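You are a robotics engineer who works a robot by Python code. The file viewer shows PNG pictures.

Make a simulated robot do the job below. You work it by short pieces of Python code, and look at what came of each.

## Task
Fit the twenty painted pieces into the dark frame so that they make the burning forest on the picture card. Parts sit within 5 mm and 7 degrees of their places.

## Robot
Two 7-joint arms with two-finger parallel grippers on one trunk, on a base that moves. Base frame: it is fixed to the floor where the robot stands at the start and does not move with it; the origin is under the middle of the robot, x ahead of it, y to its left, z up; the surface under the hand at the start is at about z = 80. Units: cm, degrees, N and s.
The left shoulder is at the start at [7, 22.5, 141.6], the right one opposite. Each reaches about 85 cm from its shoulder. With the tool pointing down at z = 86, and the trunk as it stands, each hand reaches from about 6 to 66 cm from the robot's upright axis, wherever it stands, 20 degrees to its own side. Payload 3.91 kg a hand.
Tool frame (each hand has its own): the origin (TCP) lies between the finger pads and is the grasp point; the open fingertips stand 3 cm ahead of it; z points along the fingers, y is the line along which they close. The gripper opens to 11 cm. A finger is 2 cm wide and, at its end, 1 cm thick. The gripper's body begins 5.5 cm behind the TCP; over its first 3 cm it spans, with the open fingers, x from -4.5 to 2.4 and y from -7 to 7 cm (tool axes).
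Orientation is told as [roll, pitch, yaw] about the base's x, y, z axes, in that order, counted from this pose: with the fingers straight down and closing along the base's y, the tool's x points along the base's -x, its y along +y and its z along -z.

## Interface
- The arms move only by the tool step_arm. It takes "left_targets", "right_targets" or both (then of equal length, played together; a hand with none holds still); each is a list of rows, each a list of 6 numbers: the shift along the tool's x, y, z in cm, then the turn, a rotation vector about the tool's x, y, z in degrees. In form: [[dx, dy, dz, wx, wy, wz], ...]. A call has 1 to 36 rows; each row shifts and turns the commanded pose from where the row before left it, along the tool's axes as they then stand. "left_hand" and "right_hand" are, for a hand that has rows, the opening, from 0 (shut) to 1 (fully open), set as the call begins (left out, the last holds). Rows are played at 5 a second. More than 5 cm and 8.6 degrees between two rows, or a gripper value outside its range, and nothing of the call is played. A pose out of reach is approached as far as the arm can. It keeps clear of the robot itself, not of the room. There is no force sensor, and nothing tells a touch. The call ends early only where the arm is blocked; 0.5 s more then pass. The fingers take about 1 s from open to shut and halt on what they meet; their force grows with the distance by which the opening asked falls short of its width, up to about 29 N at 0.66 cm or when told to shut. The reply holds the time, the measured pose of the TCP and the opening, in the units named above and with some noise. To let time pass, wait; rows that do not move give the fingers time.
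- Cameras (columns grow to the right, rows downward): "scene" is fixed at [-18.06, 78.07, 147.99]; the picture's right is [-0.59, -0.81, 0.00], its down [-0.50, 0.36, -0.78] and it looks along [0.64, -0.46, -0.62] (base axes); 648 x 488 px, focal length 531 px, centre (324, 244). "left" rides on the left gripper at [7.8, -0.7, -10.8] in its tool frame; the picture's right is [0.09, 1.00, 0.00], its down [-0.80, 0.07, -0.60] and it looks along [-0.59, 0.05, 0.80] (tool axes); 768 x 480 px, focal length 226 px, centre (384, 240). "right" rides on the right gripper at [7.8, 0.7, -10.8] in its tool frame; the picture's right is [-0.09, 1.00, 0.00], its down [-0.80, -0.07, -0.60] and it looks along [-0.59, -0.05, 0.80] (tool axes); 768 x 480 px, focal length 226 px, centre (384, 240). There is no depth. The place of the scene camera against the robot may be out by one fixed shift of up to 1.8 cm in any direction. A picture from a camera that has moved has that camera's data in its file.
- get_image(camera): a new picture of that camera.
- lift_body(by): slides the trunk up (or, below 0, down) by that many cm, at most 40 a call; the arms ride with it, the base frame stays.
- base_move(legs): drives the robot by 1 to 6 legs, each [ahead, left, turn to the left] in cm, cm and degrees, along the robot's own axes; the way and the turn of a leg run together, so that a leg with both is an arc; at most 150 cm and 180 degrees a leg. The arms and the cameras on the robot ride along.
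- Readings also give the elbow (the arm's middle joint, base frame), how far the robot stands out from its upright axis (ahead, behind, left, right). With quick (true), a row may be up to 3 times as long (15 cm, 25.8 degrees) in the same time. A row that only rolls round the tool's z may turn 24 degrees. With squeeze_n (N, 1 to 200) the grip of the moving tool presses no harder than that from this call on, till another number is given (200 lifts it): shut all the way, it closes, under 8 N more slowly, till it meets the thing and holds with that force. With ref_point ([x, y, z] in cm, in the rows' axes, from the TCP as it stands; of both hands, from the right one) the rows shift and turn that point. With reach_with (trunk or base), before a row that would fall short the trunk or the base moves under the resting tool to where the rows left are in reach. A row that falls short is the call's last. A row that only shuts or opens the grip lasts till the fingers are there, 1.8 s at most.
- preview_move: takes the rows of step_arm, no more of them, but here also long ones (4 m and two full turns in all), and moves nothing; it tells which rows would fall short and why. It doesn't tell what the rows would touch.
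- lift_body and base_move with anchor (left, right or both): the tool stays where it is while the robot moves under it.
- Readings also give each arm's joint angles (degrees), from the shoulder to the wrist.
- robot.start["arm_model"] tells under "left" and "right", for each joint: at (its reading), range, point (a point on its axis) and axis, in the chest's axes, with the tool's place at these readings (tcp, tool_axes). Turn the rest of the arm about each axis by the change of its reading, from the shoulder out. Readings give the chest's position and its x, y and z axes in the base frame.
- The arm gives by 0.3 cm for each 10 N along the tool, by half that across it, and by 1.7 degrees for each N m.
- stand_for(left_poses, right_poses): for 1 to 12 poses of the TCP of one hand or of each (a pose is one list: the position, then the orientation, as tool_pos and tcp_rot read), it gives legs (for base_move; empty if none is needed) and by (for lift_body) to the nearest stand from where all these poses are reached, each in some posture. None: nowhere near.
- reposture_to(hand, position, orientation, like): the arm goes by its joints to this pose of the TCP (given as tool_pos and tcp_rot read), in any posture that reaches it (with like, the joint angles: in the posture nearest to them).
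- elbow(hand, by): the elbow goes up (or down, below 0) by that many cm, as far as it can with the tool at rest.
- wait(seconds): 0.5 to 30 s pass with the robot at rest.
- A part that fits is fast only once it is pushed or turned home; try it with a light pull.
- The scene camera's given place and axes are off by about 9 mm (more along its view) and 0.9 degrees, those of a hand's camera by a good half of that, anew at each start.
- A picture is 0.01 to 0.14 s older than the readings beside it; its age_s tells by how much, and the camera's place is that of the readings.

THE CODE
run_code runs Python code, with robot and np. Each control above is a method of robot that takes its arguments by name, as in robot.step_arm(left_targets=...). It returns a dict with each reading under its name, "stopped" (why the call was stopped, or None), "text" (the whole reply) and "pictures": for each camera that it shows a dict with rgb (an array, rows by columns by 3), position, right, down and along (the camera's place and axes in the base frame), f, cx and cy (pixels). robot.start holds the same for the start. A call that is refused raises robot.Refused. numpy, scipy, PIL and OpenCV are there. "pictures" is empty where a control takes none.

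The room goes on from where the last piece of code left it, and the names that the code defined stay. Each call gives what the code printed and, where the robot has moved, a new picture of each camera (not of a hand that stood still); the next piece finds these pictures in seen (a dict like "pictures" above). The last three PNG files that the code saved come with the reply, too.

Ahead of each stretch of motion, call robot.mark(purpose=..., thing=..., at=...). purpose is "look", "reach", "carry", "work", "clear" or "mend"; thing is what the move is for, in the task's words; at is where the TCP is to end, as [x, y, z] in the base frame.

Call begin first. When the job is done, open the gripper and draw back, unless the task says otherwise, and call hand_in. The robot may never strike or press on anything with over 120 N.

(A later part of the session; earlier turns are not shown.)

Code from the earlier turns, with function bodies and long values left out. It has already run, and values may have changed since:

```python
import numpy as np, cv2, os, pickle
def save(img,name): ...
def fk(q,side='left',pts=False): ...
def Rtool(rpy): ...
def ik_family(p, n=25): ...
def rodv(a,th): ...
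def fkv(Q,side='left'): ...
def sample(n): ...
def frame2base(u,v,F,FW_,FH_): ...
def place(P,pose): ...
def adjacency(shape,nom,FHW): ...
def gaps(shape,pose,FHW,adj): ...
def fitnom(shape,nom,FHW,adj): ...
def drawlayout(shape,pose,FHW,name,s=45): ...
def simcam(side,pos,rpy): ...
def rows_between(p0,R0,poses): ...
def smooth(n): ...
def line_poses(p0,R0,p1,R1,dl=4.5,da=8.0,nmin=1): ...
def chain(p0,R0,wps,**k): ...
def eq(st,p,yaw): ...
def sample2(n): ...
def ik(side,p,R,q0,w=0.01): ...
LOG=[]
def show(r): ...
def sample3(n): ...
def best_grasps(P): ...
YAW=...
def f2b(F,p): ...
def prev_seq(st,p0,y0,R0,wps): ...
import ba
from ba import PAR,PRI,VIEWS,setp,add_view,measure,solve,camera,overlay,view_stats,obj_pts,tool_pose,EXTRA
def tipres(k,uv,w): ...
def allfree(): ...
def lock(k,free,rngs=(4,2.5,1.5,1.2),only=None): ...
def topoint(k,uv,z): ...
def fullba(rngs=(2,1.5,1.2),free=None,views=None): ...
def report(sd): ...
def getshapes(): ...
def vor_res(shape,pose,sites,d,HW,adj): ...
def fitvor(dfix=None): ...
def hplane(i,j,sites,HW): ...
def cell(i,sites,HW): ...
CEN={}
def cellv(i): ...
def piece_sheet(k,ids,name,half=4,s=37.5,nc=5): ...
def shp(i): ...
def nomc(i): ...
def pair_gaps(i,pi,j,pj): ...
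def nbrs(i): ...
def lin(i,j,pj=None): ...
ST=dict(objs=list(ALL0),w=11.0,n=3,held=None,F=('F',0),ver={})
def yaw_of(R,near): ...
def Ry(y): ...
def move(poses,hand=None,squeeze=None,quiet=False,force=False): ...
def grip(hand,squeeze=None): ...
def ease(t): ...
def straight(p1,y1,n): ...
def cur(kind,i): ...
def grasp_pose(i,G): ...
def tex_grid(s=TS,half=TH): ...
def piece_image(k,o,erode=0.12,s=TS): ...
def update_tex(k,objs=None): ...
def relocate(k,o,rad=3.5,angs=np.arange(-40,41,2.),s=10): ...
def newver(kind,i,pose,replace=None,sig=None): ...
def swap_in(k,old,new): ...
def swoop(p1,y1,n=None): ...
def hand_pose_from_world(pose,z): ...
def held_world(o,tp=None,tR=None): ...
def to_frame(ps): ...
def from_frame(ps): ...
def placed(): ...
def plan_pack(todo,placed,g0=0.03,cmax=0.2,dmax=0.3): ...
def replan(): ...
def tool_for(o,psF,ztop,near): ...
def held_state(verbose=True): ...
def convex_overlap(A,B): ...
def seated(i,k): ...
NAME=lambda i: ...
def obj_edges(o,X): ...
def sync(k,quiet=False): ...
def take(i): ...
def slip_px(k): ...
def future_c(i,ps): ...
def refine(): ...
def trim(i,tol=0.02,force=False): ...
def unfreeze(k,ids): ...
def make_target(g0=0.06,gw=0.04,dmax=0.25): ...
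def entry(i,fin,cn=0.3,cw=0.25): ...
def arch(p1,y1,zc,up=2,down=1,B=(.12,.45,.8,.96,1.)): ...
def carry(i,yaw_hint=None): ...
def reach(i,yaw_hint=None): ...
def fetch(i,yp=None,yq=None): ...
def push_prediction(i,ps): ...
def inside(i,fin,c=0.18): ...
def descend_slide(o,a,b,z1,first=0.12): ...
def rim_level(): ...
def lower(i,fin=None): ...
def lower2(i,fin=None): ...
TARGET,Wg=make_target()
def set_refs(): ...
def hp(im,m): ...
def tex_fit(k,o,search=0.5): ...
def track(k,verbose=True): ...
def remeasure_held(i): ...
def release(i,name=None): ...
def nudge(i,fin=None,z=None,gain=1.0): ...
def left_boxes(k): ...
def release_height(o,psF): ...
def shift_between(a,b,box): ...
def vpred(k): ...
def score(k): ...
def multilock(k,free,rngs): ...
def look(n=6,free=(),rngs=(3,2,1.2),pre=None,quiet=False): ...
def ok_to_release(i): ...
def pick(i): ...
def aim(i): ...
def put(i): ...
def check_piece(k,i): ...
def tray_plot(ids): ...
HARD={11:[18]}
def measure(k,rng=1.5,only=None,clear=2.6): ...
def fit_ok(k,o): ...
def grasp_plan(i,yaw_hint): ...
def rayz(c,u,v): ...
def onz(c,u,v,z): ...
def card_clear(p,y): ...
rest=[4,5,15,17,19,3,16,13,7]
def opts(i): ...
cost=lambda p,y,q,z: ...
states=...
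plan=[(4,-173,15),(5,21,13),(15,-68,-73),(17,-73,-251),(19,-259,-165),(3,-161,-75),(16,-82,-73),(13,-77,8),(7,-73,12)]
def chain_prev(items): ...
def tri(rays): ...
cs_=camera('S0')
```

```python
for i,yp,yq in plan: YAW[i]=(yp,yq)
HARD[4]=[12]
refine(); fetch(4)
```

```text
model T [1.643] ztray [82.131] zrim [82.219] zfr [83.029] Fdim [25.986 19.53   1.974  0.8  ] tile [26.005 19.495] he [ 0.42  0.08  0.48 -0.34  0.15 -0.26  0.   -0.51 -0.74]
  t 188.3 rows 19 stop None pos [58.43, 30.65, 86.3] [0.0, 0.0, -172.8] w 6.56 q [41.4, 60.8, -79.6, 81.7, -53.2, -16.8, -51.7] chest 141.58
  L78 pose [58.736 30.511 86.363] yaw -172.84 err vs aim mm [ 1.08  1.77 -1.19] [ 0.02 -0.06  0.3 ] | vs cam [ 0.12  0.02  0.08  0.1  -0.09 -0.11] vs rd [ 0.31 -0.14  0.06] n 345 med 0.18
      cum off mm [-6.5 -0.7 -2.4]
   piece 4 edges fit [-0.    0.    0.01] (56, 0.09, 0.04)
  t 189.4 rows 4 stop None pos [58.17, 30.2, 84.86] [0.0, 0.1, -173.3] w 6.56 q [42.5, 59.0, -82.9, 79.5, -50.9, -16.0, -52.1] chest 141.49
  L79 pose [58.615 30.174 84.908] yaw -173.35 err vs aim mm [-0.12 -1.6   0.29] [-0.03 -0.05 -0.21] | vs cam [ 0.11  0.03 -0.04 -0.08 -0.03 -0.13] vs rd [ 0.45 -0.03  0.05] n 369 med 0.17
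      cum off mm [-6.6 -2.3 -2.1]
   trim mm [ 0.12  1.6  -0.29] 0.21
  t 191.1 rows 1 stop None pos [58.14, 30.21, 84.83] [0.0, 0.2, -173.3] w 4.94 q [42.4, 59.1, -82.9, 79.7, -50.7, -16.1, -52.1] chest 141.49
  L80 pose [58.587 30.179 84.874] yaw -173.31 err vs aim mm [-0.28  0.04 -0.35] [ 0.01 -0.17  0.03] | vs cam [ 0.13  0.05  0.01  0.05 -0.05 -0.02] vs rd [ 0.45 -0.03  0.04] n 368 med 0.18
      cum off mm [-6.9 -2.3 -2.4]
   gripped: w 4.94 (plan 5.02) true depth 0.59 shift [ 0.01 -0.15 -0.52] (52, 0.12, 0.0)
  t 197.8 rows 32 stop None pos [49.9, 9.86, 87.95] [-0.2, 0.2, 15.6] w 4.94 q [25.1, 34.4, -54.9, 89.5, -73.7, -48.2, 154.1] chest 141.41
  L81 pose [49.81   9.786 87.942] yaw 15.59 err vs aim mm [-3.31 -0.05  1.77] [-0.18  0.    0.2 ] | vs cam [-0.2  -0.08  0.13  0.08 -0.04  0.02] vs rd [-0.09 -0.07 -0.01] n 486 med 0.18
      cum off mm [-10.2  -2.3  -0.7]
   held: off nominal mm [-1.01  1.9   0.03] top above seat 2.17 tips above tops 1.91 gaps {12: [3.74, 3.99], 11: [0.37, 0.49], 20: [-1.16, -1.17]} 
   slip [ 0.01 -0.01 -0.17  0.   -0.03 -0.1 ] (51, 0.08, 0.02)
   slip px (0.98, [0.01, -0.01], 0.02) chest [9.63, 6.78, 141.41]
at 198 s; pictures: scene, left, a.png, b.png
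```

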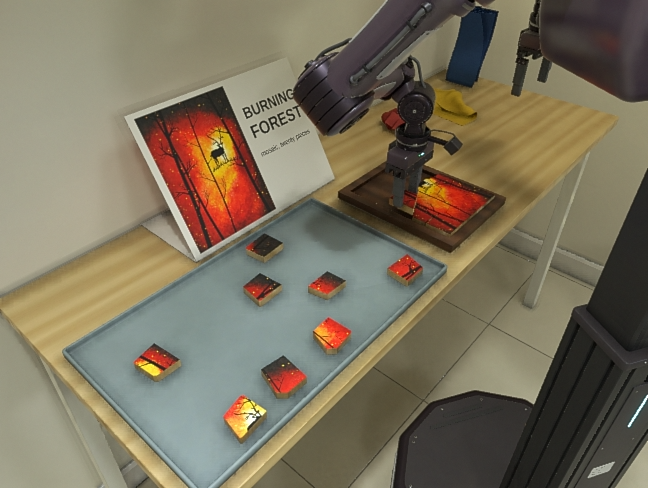

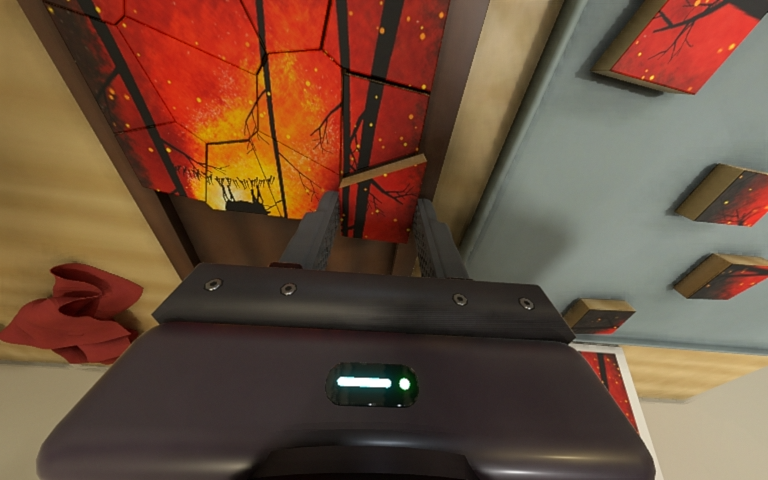

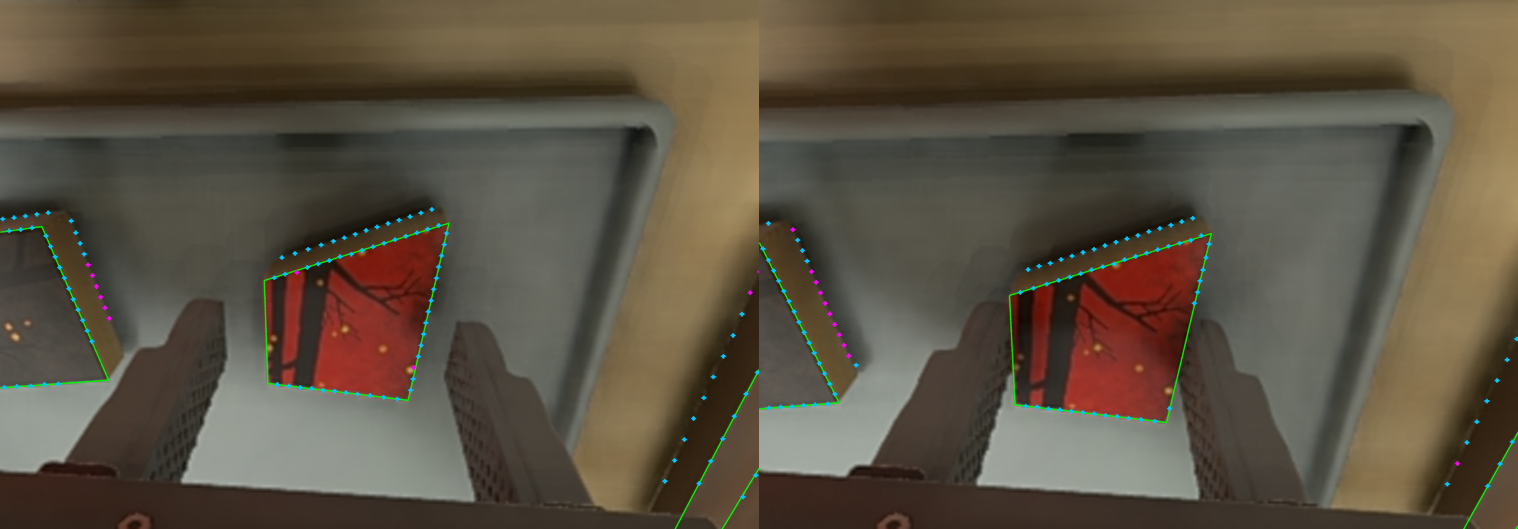

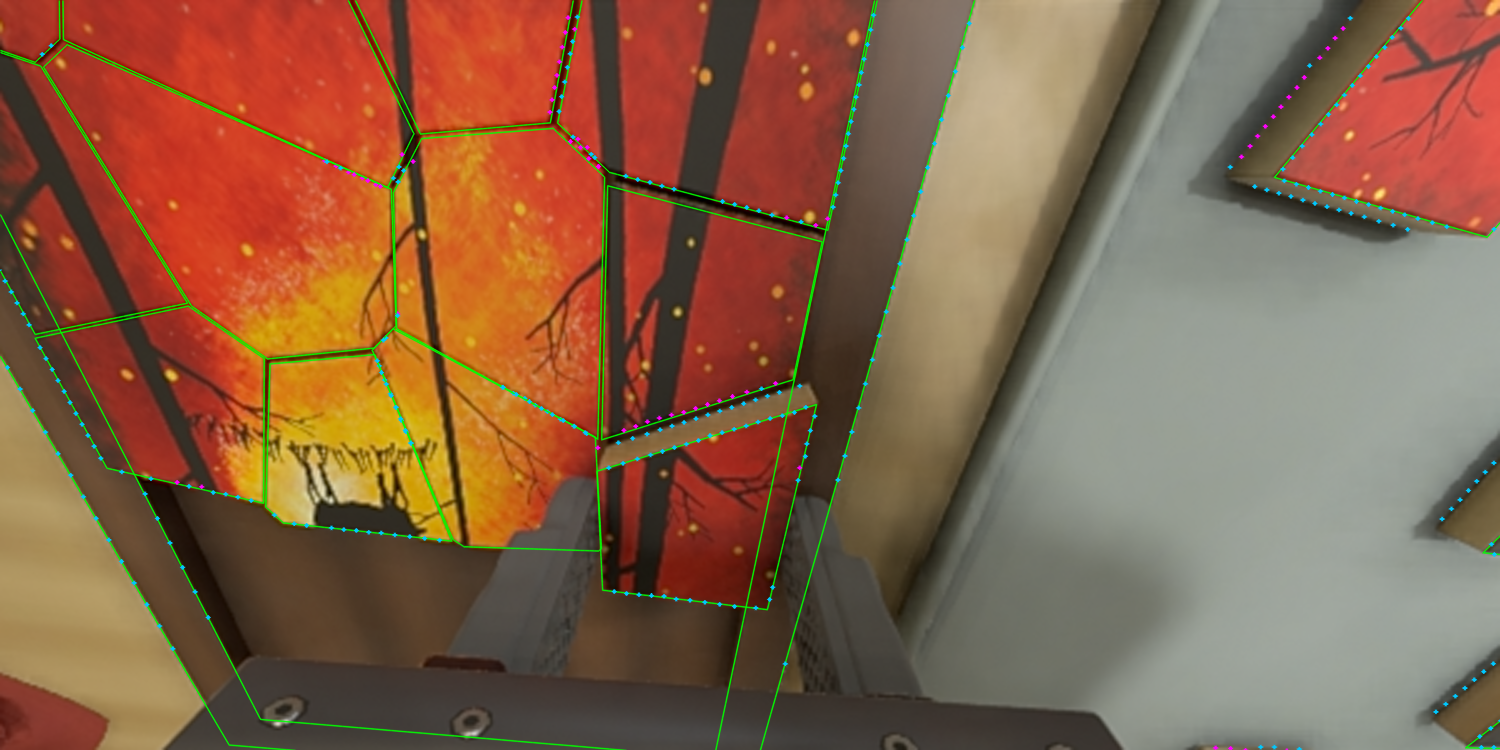

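```python
print(LOG[-1]['left_elbow'] if 'left_elbow' in LOG[-1] else LOG[-1].keys())
track(ST['k']); held_state(); k=put(4); save(overlay(k,(230,60,560,290),3),'a.png'); print(aim(4)-TARGET[4], TARGET[4]-np.r_[CEN[4],0])
```

```text
[39.14, 37.12, 118.52]
   paint check 14:[-0.1  0.1  0. ] 2:[ 0.1 -0.3 -0.2] 6:[-0.2 -0.  -0.2] 11:[-0.4 -0.2  0.1]* 8:[-0.2 -0.   0.2] 0:[-0.2 -0.2 -0.1] 18:[-0.3 -0.   0. ] 10:[ 0.1  0.1 -0.2] 12:[-0.1  0.1 -0.6]* 1:[ 0.  -0.1 -0.1]
   held: off nominal mm [-1.03  1.88  0.02] top above seat 2.17 tips above tops 1.91 gaps {12: [3.91, 3.76], 11: [0.75, 0.94], 20: [-1.14, -1.14]} 
   slip [ 0.01 -0.01 -0.17  0.   -0.03 -0.1 ] (51, 0.09, 0.02)
   plan: entry [2.2 2.6 0. ] wall -0.5 two-stage drop 0.71 rim level 0.79
  t 200.5 rows 10 stop None pos [50.08, 9.64, 86.79] [0.1, -0.3, 15.6] w 4.94 q [25.2, 33.4, -55.7, 87.0, -71.3, -48.7, 151.9] chest 141.41
  L82 pose [50.049  9.541 86.847] yaw 15.61 err vs aim mm [1.08 0.64 0.06] [ 0.23 -0.25  0.05] | vs cam [-0.14 -0.09  0.02  0.15 -0.03 -0.02] vs rd [-0.03 -0.1   0.06] n 505 med 0.18
      cum off mm [-9.1 -1.7 -0.6]
      starts [380, 341, 379, 378, 379]
   paint check 14:[-0.   0.1  0.3] 2:[ 0.  -0.3 -0.2] 6:[-0.3 -0.  -0.2] 8:[-0.3 -0.   0.2] 0:[-0.3 -0.2 -0.1] 18:[-0.3 -0.  -0. ] 10:[ 0.   0.1 -0.3] 11:[-0. -0. -0.] 12:[-0.  -0.1  0.1]
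   held: off nominal mm [ 0.85 -0.85 -0.05] top above seat 1.08 tips above tops 0.82 gaps {12: [1.06, 0.95], 11: [1.28, 1.54], 20: [1.55, 1.62]} 
   slip [ 0.   -0.01 -0.27  0.   -0.08 -0.38] (37, 0.13, 0.08)
   slip px (0.98, [0.01, -0.02], 0.02) chest [9.64, 6.78, 141.41]
[0. 0. 0.] [-0.04301918 -0.13200554  0.        ]
at 201 s; pictures: scene, left, a.png
```

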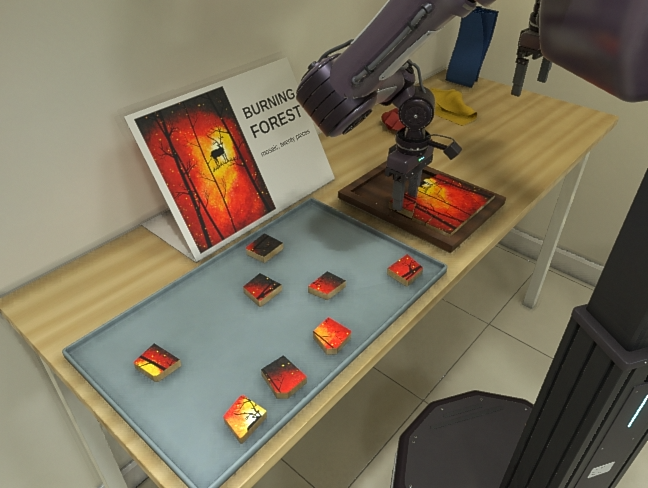

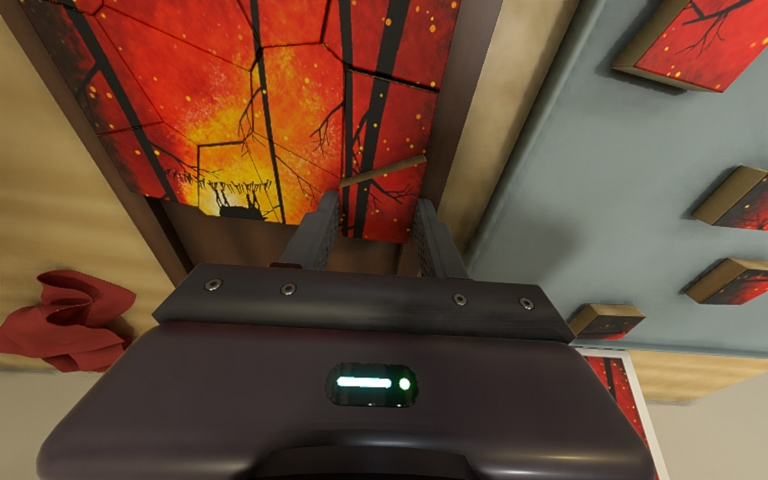

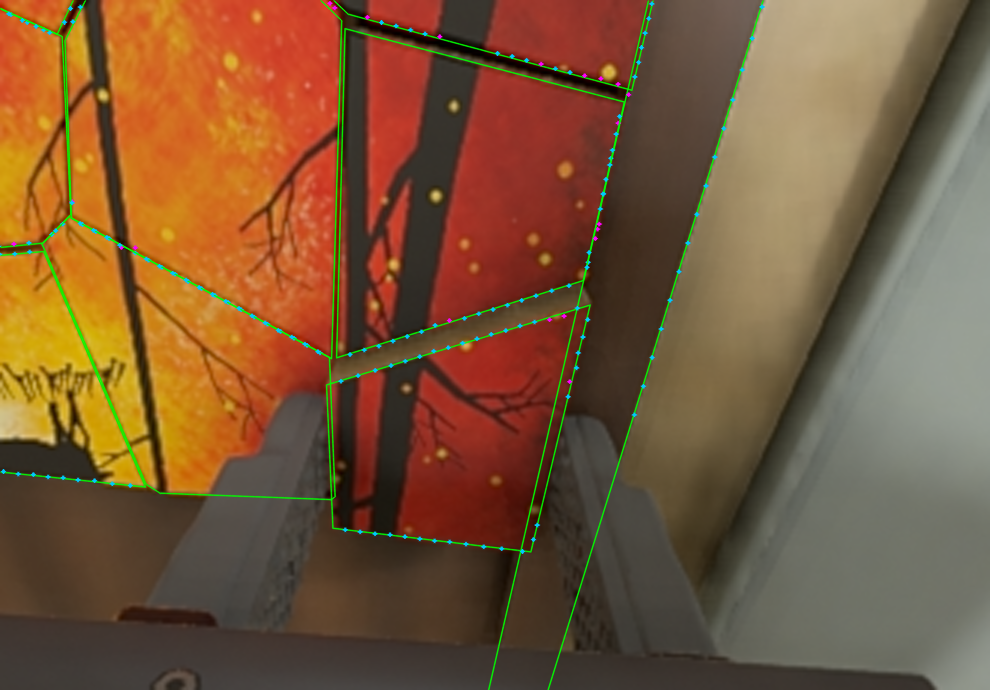

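```python
k=nudge(4,aim(4)+[-0.04,0,0])
if ok_to_release(4): k=release(4)
save(overlay(k,(230,60,560,290),3),'a.png')
```

```text
t 201.4 rows 4 stop None pos [49.81, 9.67, 86.38] [-0.1, 0.2, 15.6] w 4.94 q [24.8, 33.5, -55.8, 86.7, -70.3, -48.1, 150.9] chest 141.41
  L83 pose [49.839  9.581 86.484] yaw 15.58 err vs aim mm [-0.7   1.14  0.08] [-0.16  0.12 -0.08] | vs cam [-0.14 -0.09 -0.04 -0.01 -0.04 -0.02] vs rd [ 0.03 -0.09  0.1 ] n 489 med 0.19
      cum off mm [-9.8 -0.6 -0.5]
   paint check 14:[-0.   0.2  0.1] 2:[ 0.1 -0.3 -0.2] 6:[-0.2  0.  -0.2] 8:[-0.2  0.   0.2] 0:[-0.2 -0.1 -0.1] 18:[-0.3  0.   0. ] 10:[ 0.1  0.1 -0.1] 11:[-0.4 -0.2 -0. ]* 12:[ 0.  -0.1  0.2]
   held: off nominal mm [-1.41 -0.13  0.02] top above seat 0.71 tips above tops 0.46 gaps {12: [1.92, 1.77], 11: [0.03, 0.21], 20: [0.87, 0.87]} 
   slip [ 0.   -0.01 -0.16  0.   -0.09 -0.52] (35, 0.09, 0.06)
   slip px (0.98, [0.01, -0.01], 0.02) chest [9.63, 6.78, 141.41]
   release ok? True off target [-0.98  1.19  0.02] above release height 0.01
  t 202.2 rows 1 stop None pos [49.83, 9.71, 86.41] [-0.1, 0.3, 15.6] w 5.94 q [24.8, 33.5, -55.7, 86.7, -70.4, -48.0, 150.9] chest 141.41
  L84 pose [49.856  9.615 86.512] yaw 15.56 err vs aim mm [0.22 0.39 0.28] [ 0.    0.07 -0.  ] | vs cam [-0.15 -0.1  -0.03  0.   -0.04 -0.04] vs rd [ 0.03 -0.09  0.1 ] n 463 med 0.18
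      cum off mm [-9.7 -0.2 -0.2]
      starts [350, 310, 352, 349, 350]
   paint check 14:[-0.1  0.1  0.2] 2:[ 0.  -0.3 -0.3] 6:[-0.3 -0.1 -0.2] 8:[-0.3 -0.   0. ] 0:[-0.3 -0.2 -0.1] 18:[-0.4 -0.  -0. ] 10:[ 0.   0.1 -0.2] 12:[-0.  -0.2  0.1] 11:[-0.1 -0.1 -0.1] 4:[-0.4  0.3  0.2]*
   SEATED 4 off nominal mm [-1.38  0.23  0.2 ] gaps {12: [2.35, 2.09], 11: [0.27, 0.28], 20: [0.62, 0.43]} dz,tilt [ 0.   -0.46  0.04] +- [0.47 0.69 5.85] (26, 0.4, 0.19)
at 202 s; pictures: scene, left, a.png
```

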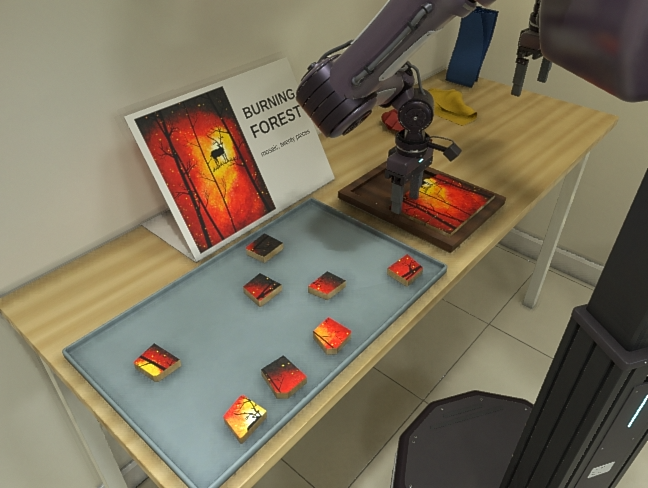

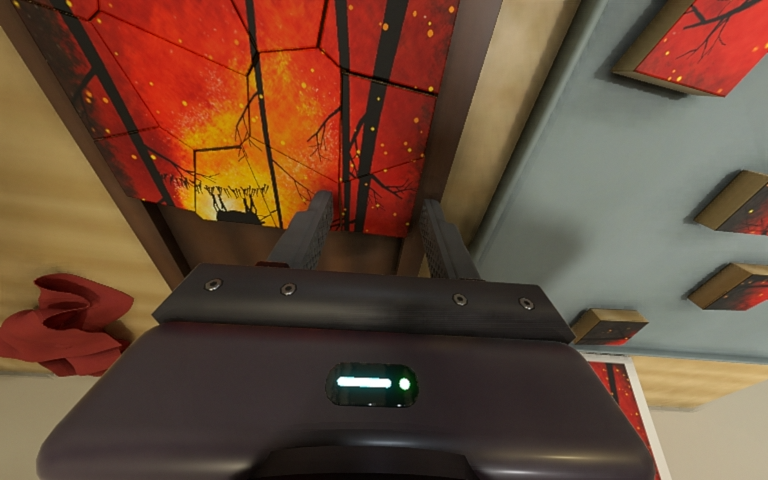

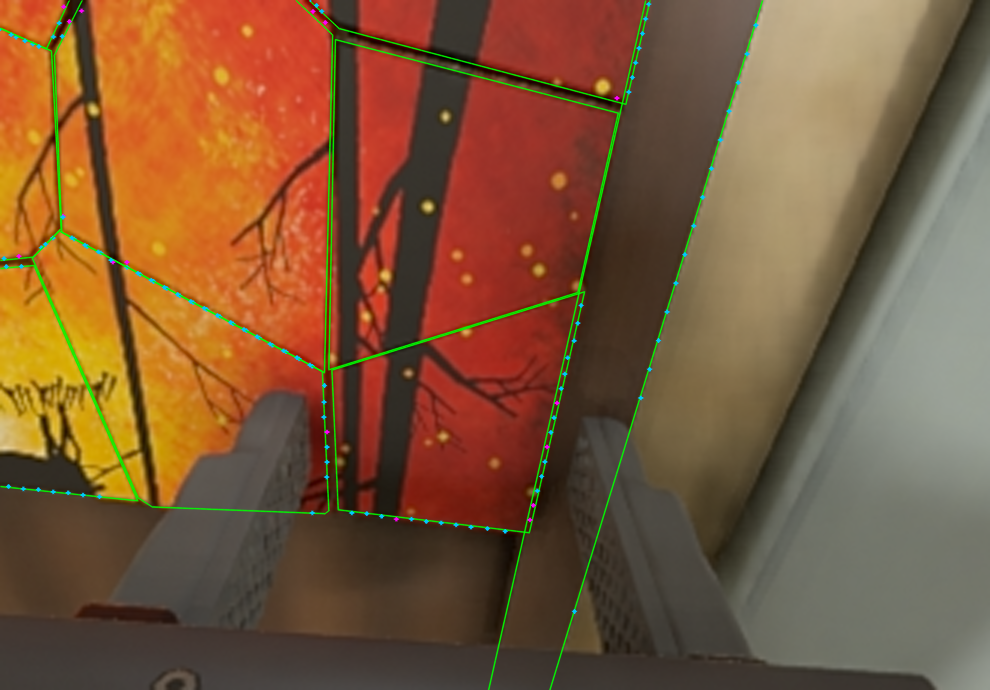

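```python
refine(); fetch(5)
```

```text
model T [1.64] ztray [82.124] zrim [82.213] zfr [83.029] Fdim [25.988 19.533  1.975  0.8  ] tile [25.998 19.489] he [ 0.42  0.07  0.49 -0.34  0.15 -0.26  0.   -0.5  -0.82]
  t 206.9 rows 20 stop None pos [40.99, 69.55, 86.54] [0.0, 0.1, 20.6] w 5.94 q [-16.8, 85.3, -61.5, 60.8, -12.6, 24.1, 121.0] chest 141.29
  L85 pose [41.127 69.415 86.591] yaw 20.57 err vs aim mm [-0.22 -2.6   1.16] [-0.16  0.22 -0.01] | vs cam [-0.05  0.04 -0.06 -0.03  0.02 -0.05] vs rd [ 0.14 -0.14  0.05] n 133 med 0.12
      cum off mm [-9.8 -2.9  0.9]
   piece 5 edges fit [ 0. -0.  0.] (57, 0.1, 0.07)
  t 207.9 rows 4 stop None pos [41.21, 69.8, 84.79] [0.2, -0.2, 20.6] w 5.94 q [-14.2, 80.9, -61.0, 55.5, -15.6, 24.2, 117.3] chest 141.29
  L86 pose [41.318 69.705 84.895] yaw 20.60 err vs aim mm [1.66 0.35 0.21] [0.22 0.11 0.03] | vs cam [-0.06 -0.1   0.05  0.03  0.19 -0.07] vs rd [ 0.11 -0.09  0.11] n 95 med 0.13
      cum off mm [-8.1 -2.7  1.2]
   trim mm [-1.66 -0.35 -0.21] -0.03
  t 209.5 rows 1 stop None pos [41.16, 69.79, 84.77] [0.4, -0.2, 20.5] w 4.43 q [-14.3, 80.9, -61.0, 55.6, -15.7, 23.9, 117.4] chest 141.29
  L87 pose [41.159 70.054 84.914] yaw 20.19 err vs aim mm [-1.58  3.49  0.18] [-0.36 -0.05 -0.41] | vs cam [-0.2   0.22  0.04 -0.56 -0.   -0.39] vs rd [-0.    0.26  0.14] n 83 med 0.20
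      cum off mm [-9.6  0.8  1.3]
   gripped: w 4.43 (plan 4.51) true depth 0.54 shift [-0.07  0.34 -0.29] (44, 0.12, 0.0)
  t 215.9 rows 27 stop None pos [59.06, -3.09, 86.93] [0.4, -0.2, 14.0] w 4.43 q [43.2, 7.6, -57.2, 48.2, -66.9, -47.5, 138.2] chest 141.49
  L88 pose [59.067 -3.194 87.077] yaw 14.04 err vs aim mm [ 5.58  0.18 -7.33] [ 0.54 -0.1   0.63] | vs cam [ 0.02 -0.14 -0.01  0.08  0.01 -0.04] vs rd [ 0.01 -0.1   0.15] n 298 med 0.15
      cum off mm [-4.1  1.  -6. ]
      starts [269, 268, 203, 199, 270]
   held: off nominal mm [11.22  1.49  0.32] top above seat 1.25 tips above tops 1.05 gaps {6: [13.32, 13.29], 10: [6.54, 6.47], 22: [2.39, 2.03]} 
   slip [ 0.    0.06 -0.3  -0.   -0.06  0.16] (43, 0.13, 0.09)
   slip px (0.98, [-0.02, -0.14], 0.15) chest [9.75, 6.7, 141.49]
at 216 s; pictures: scene, left, a.png, b.png
```

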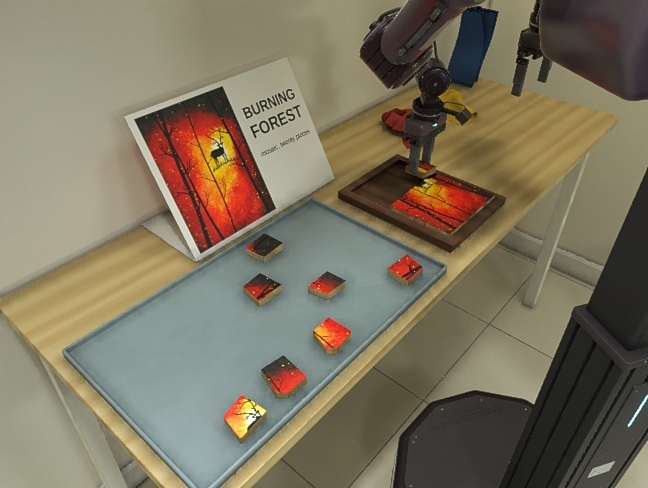

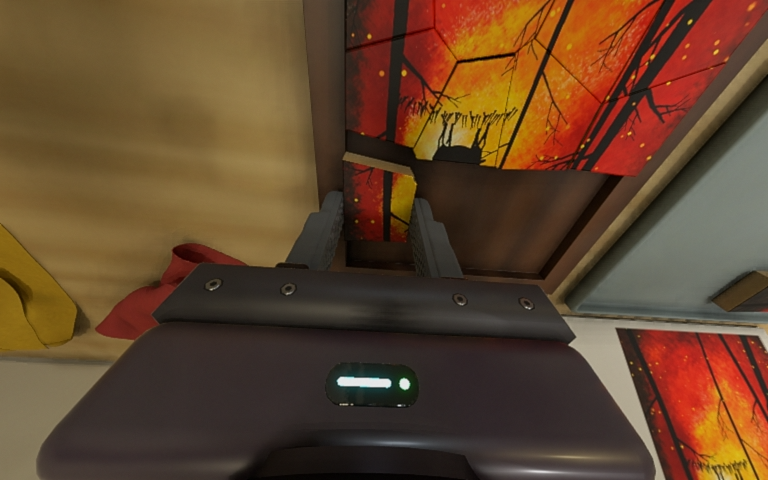

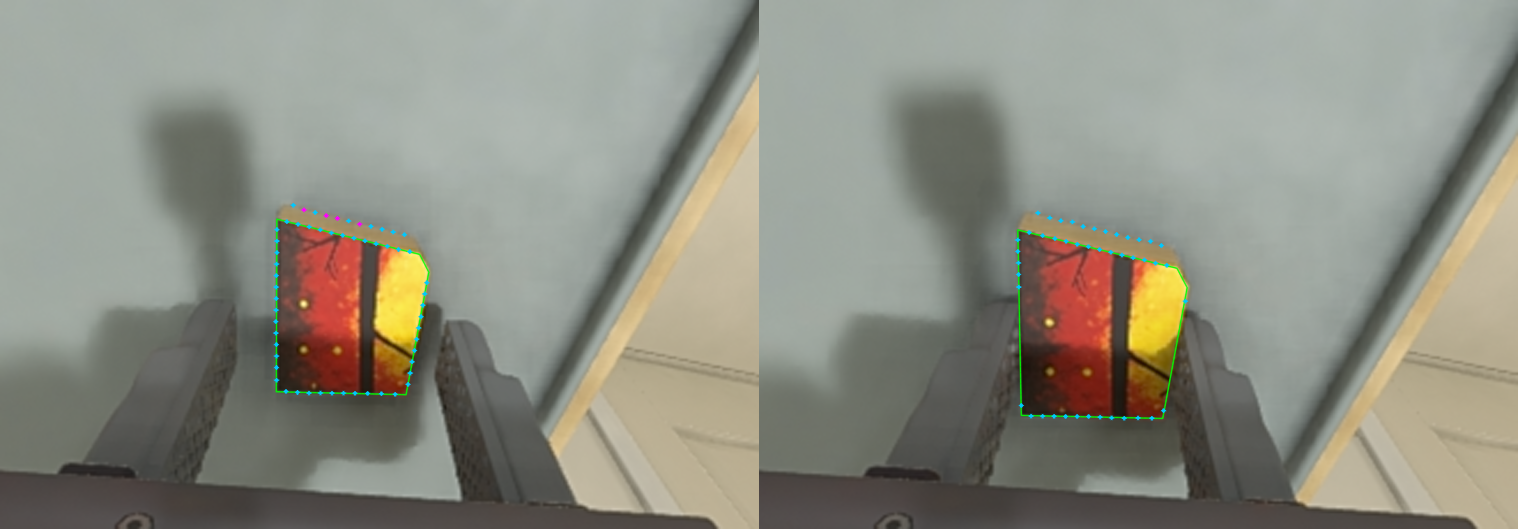

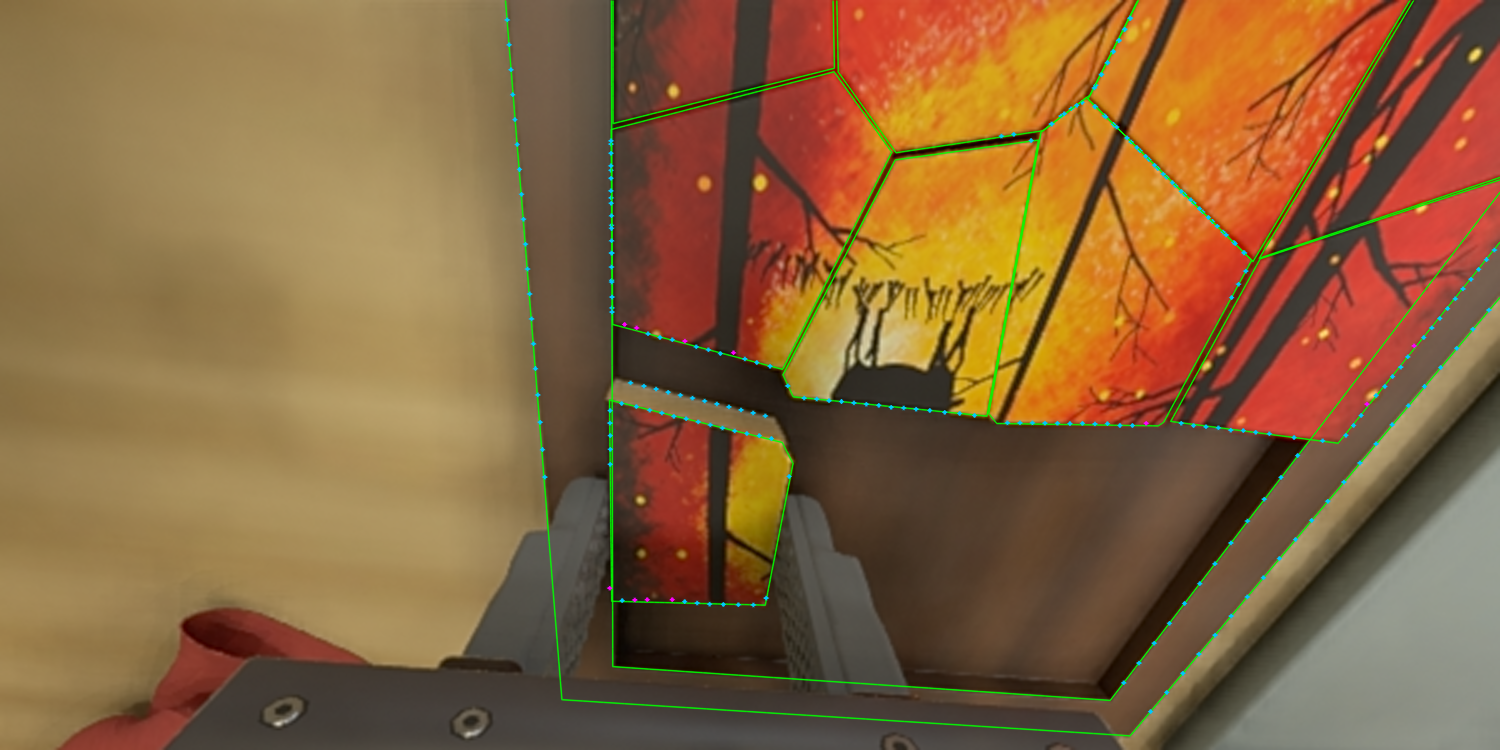

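```python
print(view_stats('L87'),view_stats('L86'))
```

```text
{('t', 3, 0): (3, 0.46, 0.33), ('t', 7, 0): (36, 0.32, 0.14), ('t', 5, 1): (44, 0.12, 0.0)} {('t', 3, 0): (2, 1.26, 1.0), ('t', 5, 0): (61, 0.13, 0.15), ('t', 7, 0): (32, 0.13, 0.34)}
at 216 s; pictures: none, as the robot has not moved
```

```python
def steady():
    """before a long move: let the picture correct the read pose only a little"""
    v=VIEWS[ST['k']]; lim=np.array([.2,.2,.15,.12,.12,.15]); d=np.clip(PAR['v',ST['k']],-lim,lim)
    ST['p']=v['tp']+d[:3]; ST['R']=ba.rv(d[3:6])@v['tR']; ST['yaw']=yaw_of(ST['R'],ST['yaw'])
def carry(i,yaw_hint=None):
    o=ST['held']; yh=YAW[i][1] if yaw_hint is None else yaw_hint; ins,_=entry(i,TARGET[i])
    p,y=tool_for(o,ins,PAR['zfr'][0]+PAR['T'][0]+0.65,yh); pf,_=tool_for(o,TARGET[i],PAR['zfr'][0]+0.5,yh)
    robot.mark(purpose='carry',thing=NAME(i),at=[float(v) for v in pf]); steady()
    move(arch(p,y,89.4,up=2,down=3,B=(.08,.28,.55,.8,.95,1.)))
    k=look(free=[o]); held_state(); ST['slip']=slip_px(k); print('   slip px',ST['slip'],'chest',LOG[-1]['chest position']); return k
def descend_slide(o,a,b,z1,first=0.12):
    c,_=held_world(o); z0=c[2]; first=max(first,z0-PAR['zfr'][0]-PAR['T'][0]-0.28)
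    pa,ya=tool_for(o,a,z0-first,ST['yaw']); pb,_=tool_for(o,a,z1,ST['yaw']); pc,yc=tool_for(o,b,z1,ST['yaw'])
    pre=[(ST['p']+(pa-ST['p'])*[.7,.7,.4],(ST['yaw']*.3+ya*.7))] if np.linalg.norm((pa-ST['p'])[:2])>0.12 else []
    path=pre+[(pa,ya),(pa+(pb-pa)*.3,ya),(pa+(pb-pa)*.7,ya),(pa+(pb-pa)*.95,ya)]
    ts=(.15,.5,.85,1,1) if np.linalg.norm(pc-pb)>0.05 else (1,1)
    return path+[(pb+(pc-pb)*t,ya+(yc-ya)*t) for t in ts]
track(ST['k']); held_state(); print(TARGET[5]-np.r_[CEN[5],0]); k=put(5)
```

```text
paint check 6:[-0.1  0.2 -0. ] 0:[-0.1 -0.3  0. ] 18:[-0.2 -0.  -0.2] 10:[ 0.1  0.1 -0. ] 12:[-0.  -0.2  0.1] 11:[ 0.1 -0.4 -0. ] 4:[-0.3  0.2  0.4]
   held: off nominal mm [11.22  1.49  0.32] top above seat 1.25 tips above tops 1.05 gaps {6: [13.32, 13.29], 10: [6.54, 6.47], 22: [2.39, 2.03]} 
   slip [ 0.    0.06 -0.3  -0.   -0.06  0.16] (43, 0.13, 0.09)
[-0.09488033  0.          0.        ]
   plan: entry [6.6 1.8 0. ] wall 2.5  drop 0.16 rim level 0.78
  t 217.9 rows 10 stop None pos [57.88, -3.5, 85.94] [-0.1, -0.2, 13.5] w 4.43 q [41.8, 7.5, -58.2, 48.8, -64.6, -47.3, 137.1] chest 141.49
  L89 pose [57.984 -3.579 86.024] yaw 13.52 err vs aim mm [0.6  0.19 0.4 ] [ 0.05 -0.17 -0.2 ] | vs cam [-0.06  0.03  0.    0.15  0.01  0.03] vs rd [ 0.1  -0.08  0.08] n 290 med 0.13
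      cum off mm [-3.5  1.2 -5.6]
   paint check 2:[ 0.3 -0.1  0.1] 6:[-0.1  0.2  0. ] 0:[-0.1 -0.3  0. ] 18:[-0.2 -0.1 -0.1] 10:[0.1 0.1 0. ] 12:[ 0.  -0.2  0.2] 11:[ 0.  -0.4 -0. ] 4:[-0.3  0.2  0.4]
   held: off nominal mm [-0.33  0.15 -0.07] top above seat 0.20 tips above tops -0.01 gaps {6: [1.9, 2.16], 10: [0.96, 0.94], 22: [0.86, 0.9]} 
   slip [-0.01  0.07 -0.17 -0.01  0.01  0.42] (31, 0.16, 0.19)
   slip px (0.98, [0.02, -0.13], 0.15) chest [9.73, 6.73, 141.49]
   release ok? True off target [ 0.62  0.15 -0.07] above release height 0.04
  t 218.9 rows 1 stop None pos [57.96, -3.68, 85.99] [-0.1, -0.1, 13.5] w 5.45 q [41.8, 7.3, -58.2, 48.6, -64.6, -47.3, 137.1] chest 141.49
  L90 pose [57.95  -3.752 86.042] yaw 13.49 err vs aim mm [-0.33 -1.73  0.18] [ 0.    0.04 -0.03] | vs cam [-0.09 -0.1   0.09  0.11 -0.07 -0.  ] vs rd [-0.01 -0.07  0.05] n 279 med 0.16
      cum off mm [-3.8 -0.5 -5.4]
      starts [250, 250, 244, 220, 246]
   paint check 2:[ 0.3 -0.1  0. ] 6:[-0.1  0.2  0. ] 0:[-0.1 -0.3  0. ] 18:[-0.2 -0.1  0. ] 10:[0.1 0.1 0. ] 12:[-0.  -0.2  0.2] 11:[ 0.  -0.4  0. ] 4:[-0.3  0.2  0.4] 5:[ 0.1 -0.3  0.8]*
   SEATED 5 off nominal mm [-0.92 -0.29 -0.09] gaps {6: [1.37, 1.64], 10: [0.98, 0.96], 22: [0.41, 0.47]} dz,tilt [-0.03  1.33  0.8 ] +- [0.03 0.47 0.29] (33, 0.27, 0.27)
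at 219 s; pictures: scene, left, a.png, b.png
```

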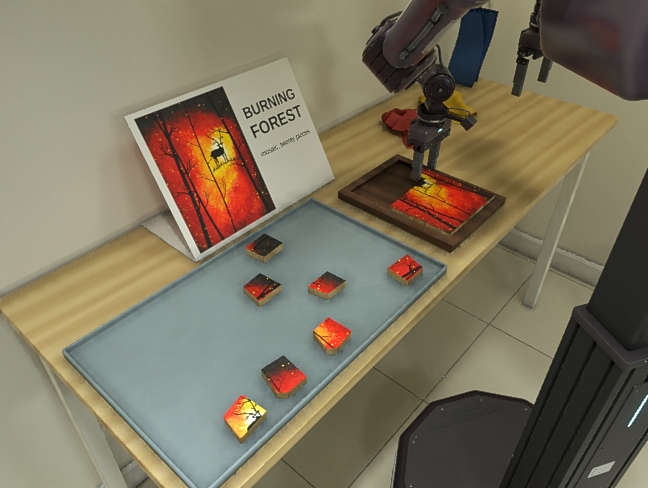

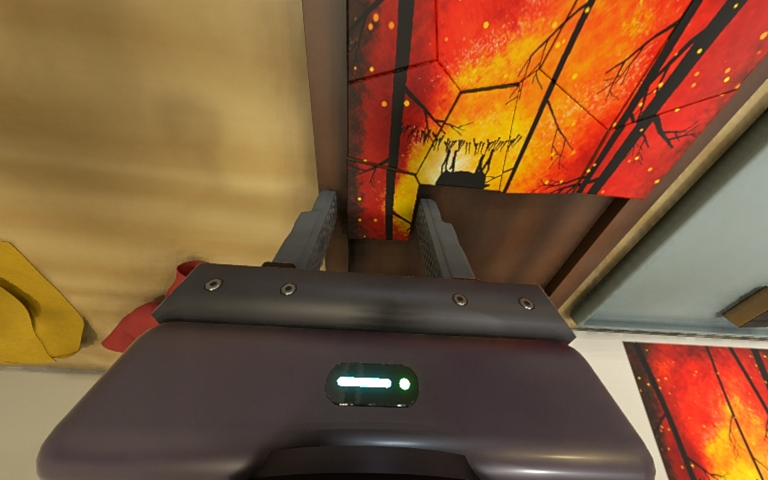

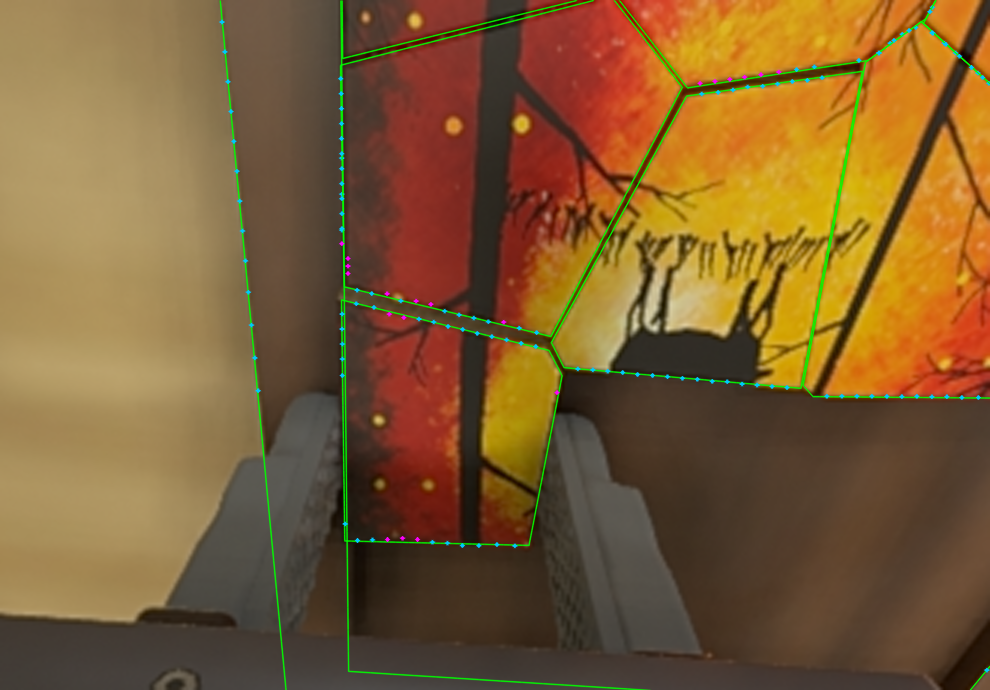

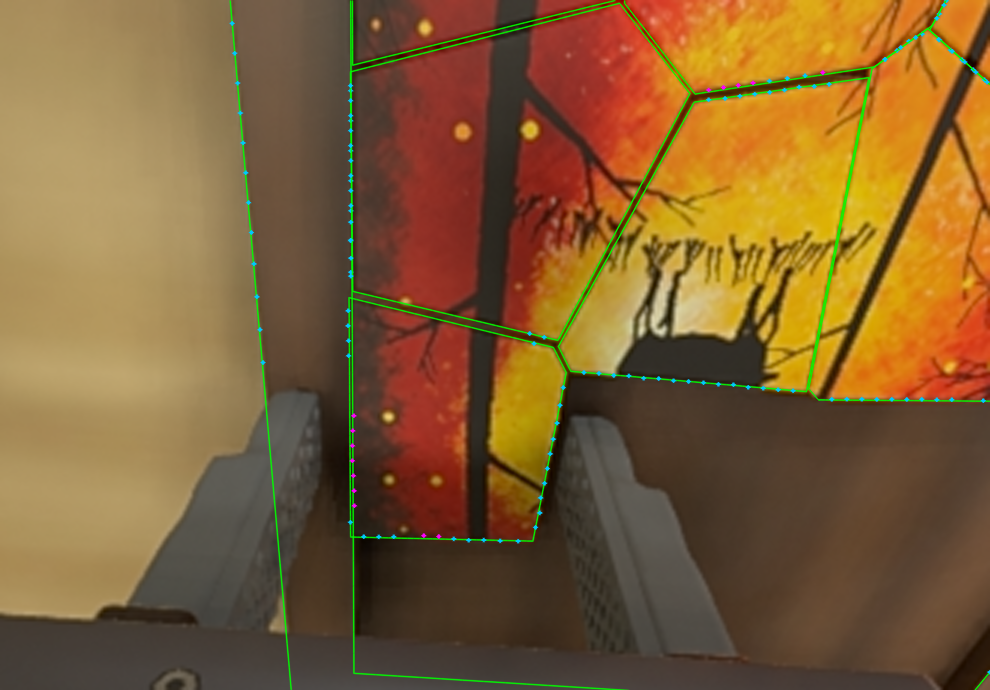

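```python
refine(); fetch(15)
```

```text
model T [1.638] ztray [82.122] zrim [82.213] zfr [83.031] Fdim [25.988 19.532  1.975  0.8  ] tile [25.988 19.489] he [ 0.42  0.07  0.49 -0.34  0.14 -0.26  0.   -0.52 -0.83]
  t 224.5 rows 24 stop None pos [24.67, 63.11, 86.34] [0.1, -0.2, -68.0] w 6.16 q [-20.9, 89.8, -88.2, 84.0, 19.5, 5.5, 41.7] chest 141.41
  L91 pose [24.755 63.117 86.311] yaw -68.21 err vs aim mm [ 1.    0.14 -1.61] [-0.14 -0.06 -0.2 ] | vs cam [ 0.02  0.03  0.02 -0.05  0.02 -0.03] vs rd [ 0.09  0.01 -0.03] n 70 med 0.12
      cum off mm [-2.7 -0.4 -7. ]
   piece 15 edges fit [-0.    0.01  0.01] (54, 0.11, 0.06)
  t 225.5 rows 4 stop None pos [24.38, 63.32, 84.86] [-0.1, -0.2, -67.6] w 6.16 q [-20.7, 87.0, -87.8, 80.8, 18.8, 6.0, 42.2] chest 141.41
  L92 pose [24.567 63.234 84.823] yaw -67.58 err vs aim mm [-0.84  1.25 -0.48] [-0.23 -0.13  0.42] | vs cam [-0.06  0.04 -0.04 -0.06 -0.1  -0.09] vs rd [ 0.19 -0.09 -0.04] n 62 med 0.13
      cum off mm [-3.6  0.9 -7.5]
   trim mm [ 0.84 -1.25  0.48] -0.42
  t 227.0 rows 1 stop None pos [24.4, 63.33, 84.85] [-0.3, 0.1, -67.7] w 4.59 q [-20.5, 87.0, -87.7, 80.9, 18.3, 5.8, 42.1] chest 141.41
  L93 pose [24.614 63.23  84.88 ] yaw -67.58 err vs aim mm [ 0.47 -0.04  0.57] [0.55 0.33 0.  ] | vs cam [ 0.07  0.09  0.01  0.27 -0.01 -0.03] vs rd [ 0.21 -0.1   0.03] n 46 med 0.08
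      cum off mm [-3.1  0.8 -6.9]
   gripped: w 4.59 (plan 4.62) true depth 0.57 shift [ 0.03 -0.03  0.2 ] (41, 0.08, 0.02)
  t 232.9 rows 25 stop None pos [56.82, 1.39, 88.24] [0.3, 0.2, -72.8] w 4.58 q [40.8, 18.4, -61.1, 65.0, -72.7, -44.4, 62.2] chest 141.48
  L94 pose [56.962  1.347 88.266] yaw -72.92 err vs aim mm [-4.24 -2.57  1.89] [ 0.24 -0.18 -0.07] | vs cam [-0.09  0.16 -0.05  0.09  0.   -0.16] vs rd [ 0.14 -0.04  0.03] n 375 med 0.12
      cum off mm [-7.4 -1.7 -5. ]
      starts [327, 306, 327, 326, 246]
   held: off nominal mm [-1.46  0.45  0.01] top above seat 2.48 tips above tops 2.24 gaps {5: [1.75, 1.66], 10: [0.17, -0.26], 12: [0.04, 0.05]} 
   slip [-0.01 -0.    0.08  0.   -0.06 -0.22] (41, 0.13, 0.07)
   slip px (0.98, [-0.01, -0.09], 0.13) chest [9.81, 6.71, 141.48]
at 233 s; pictures: scene, left, a.png, b.png
```

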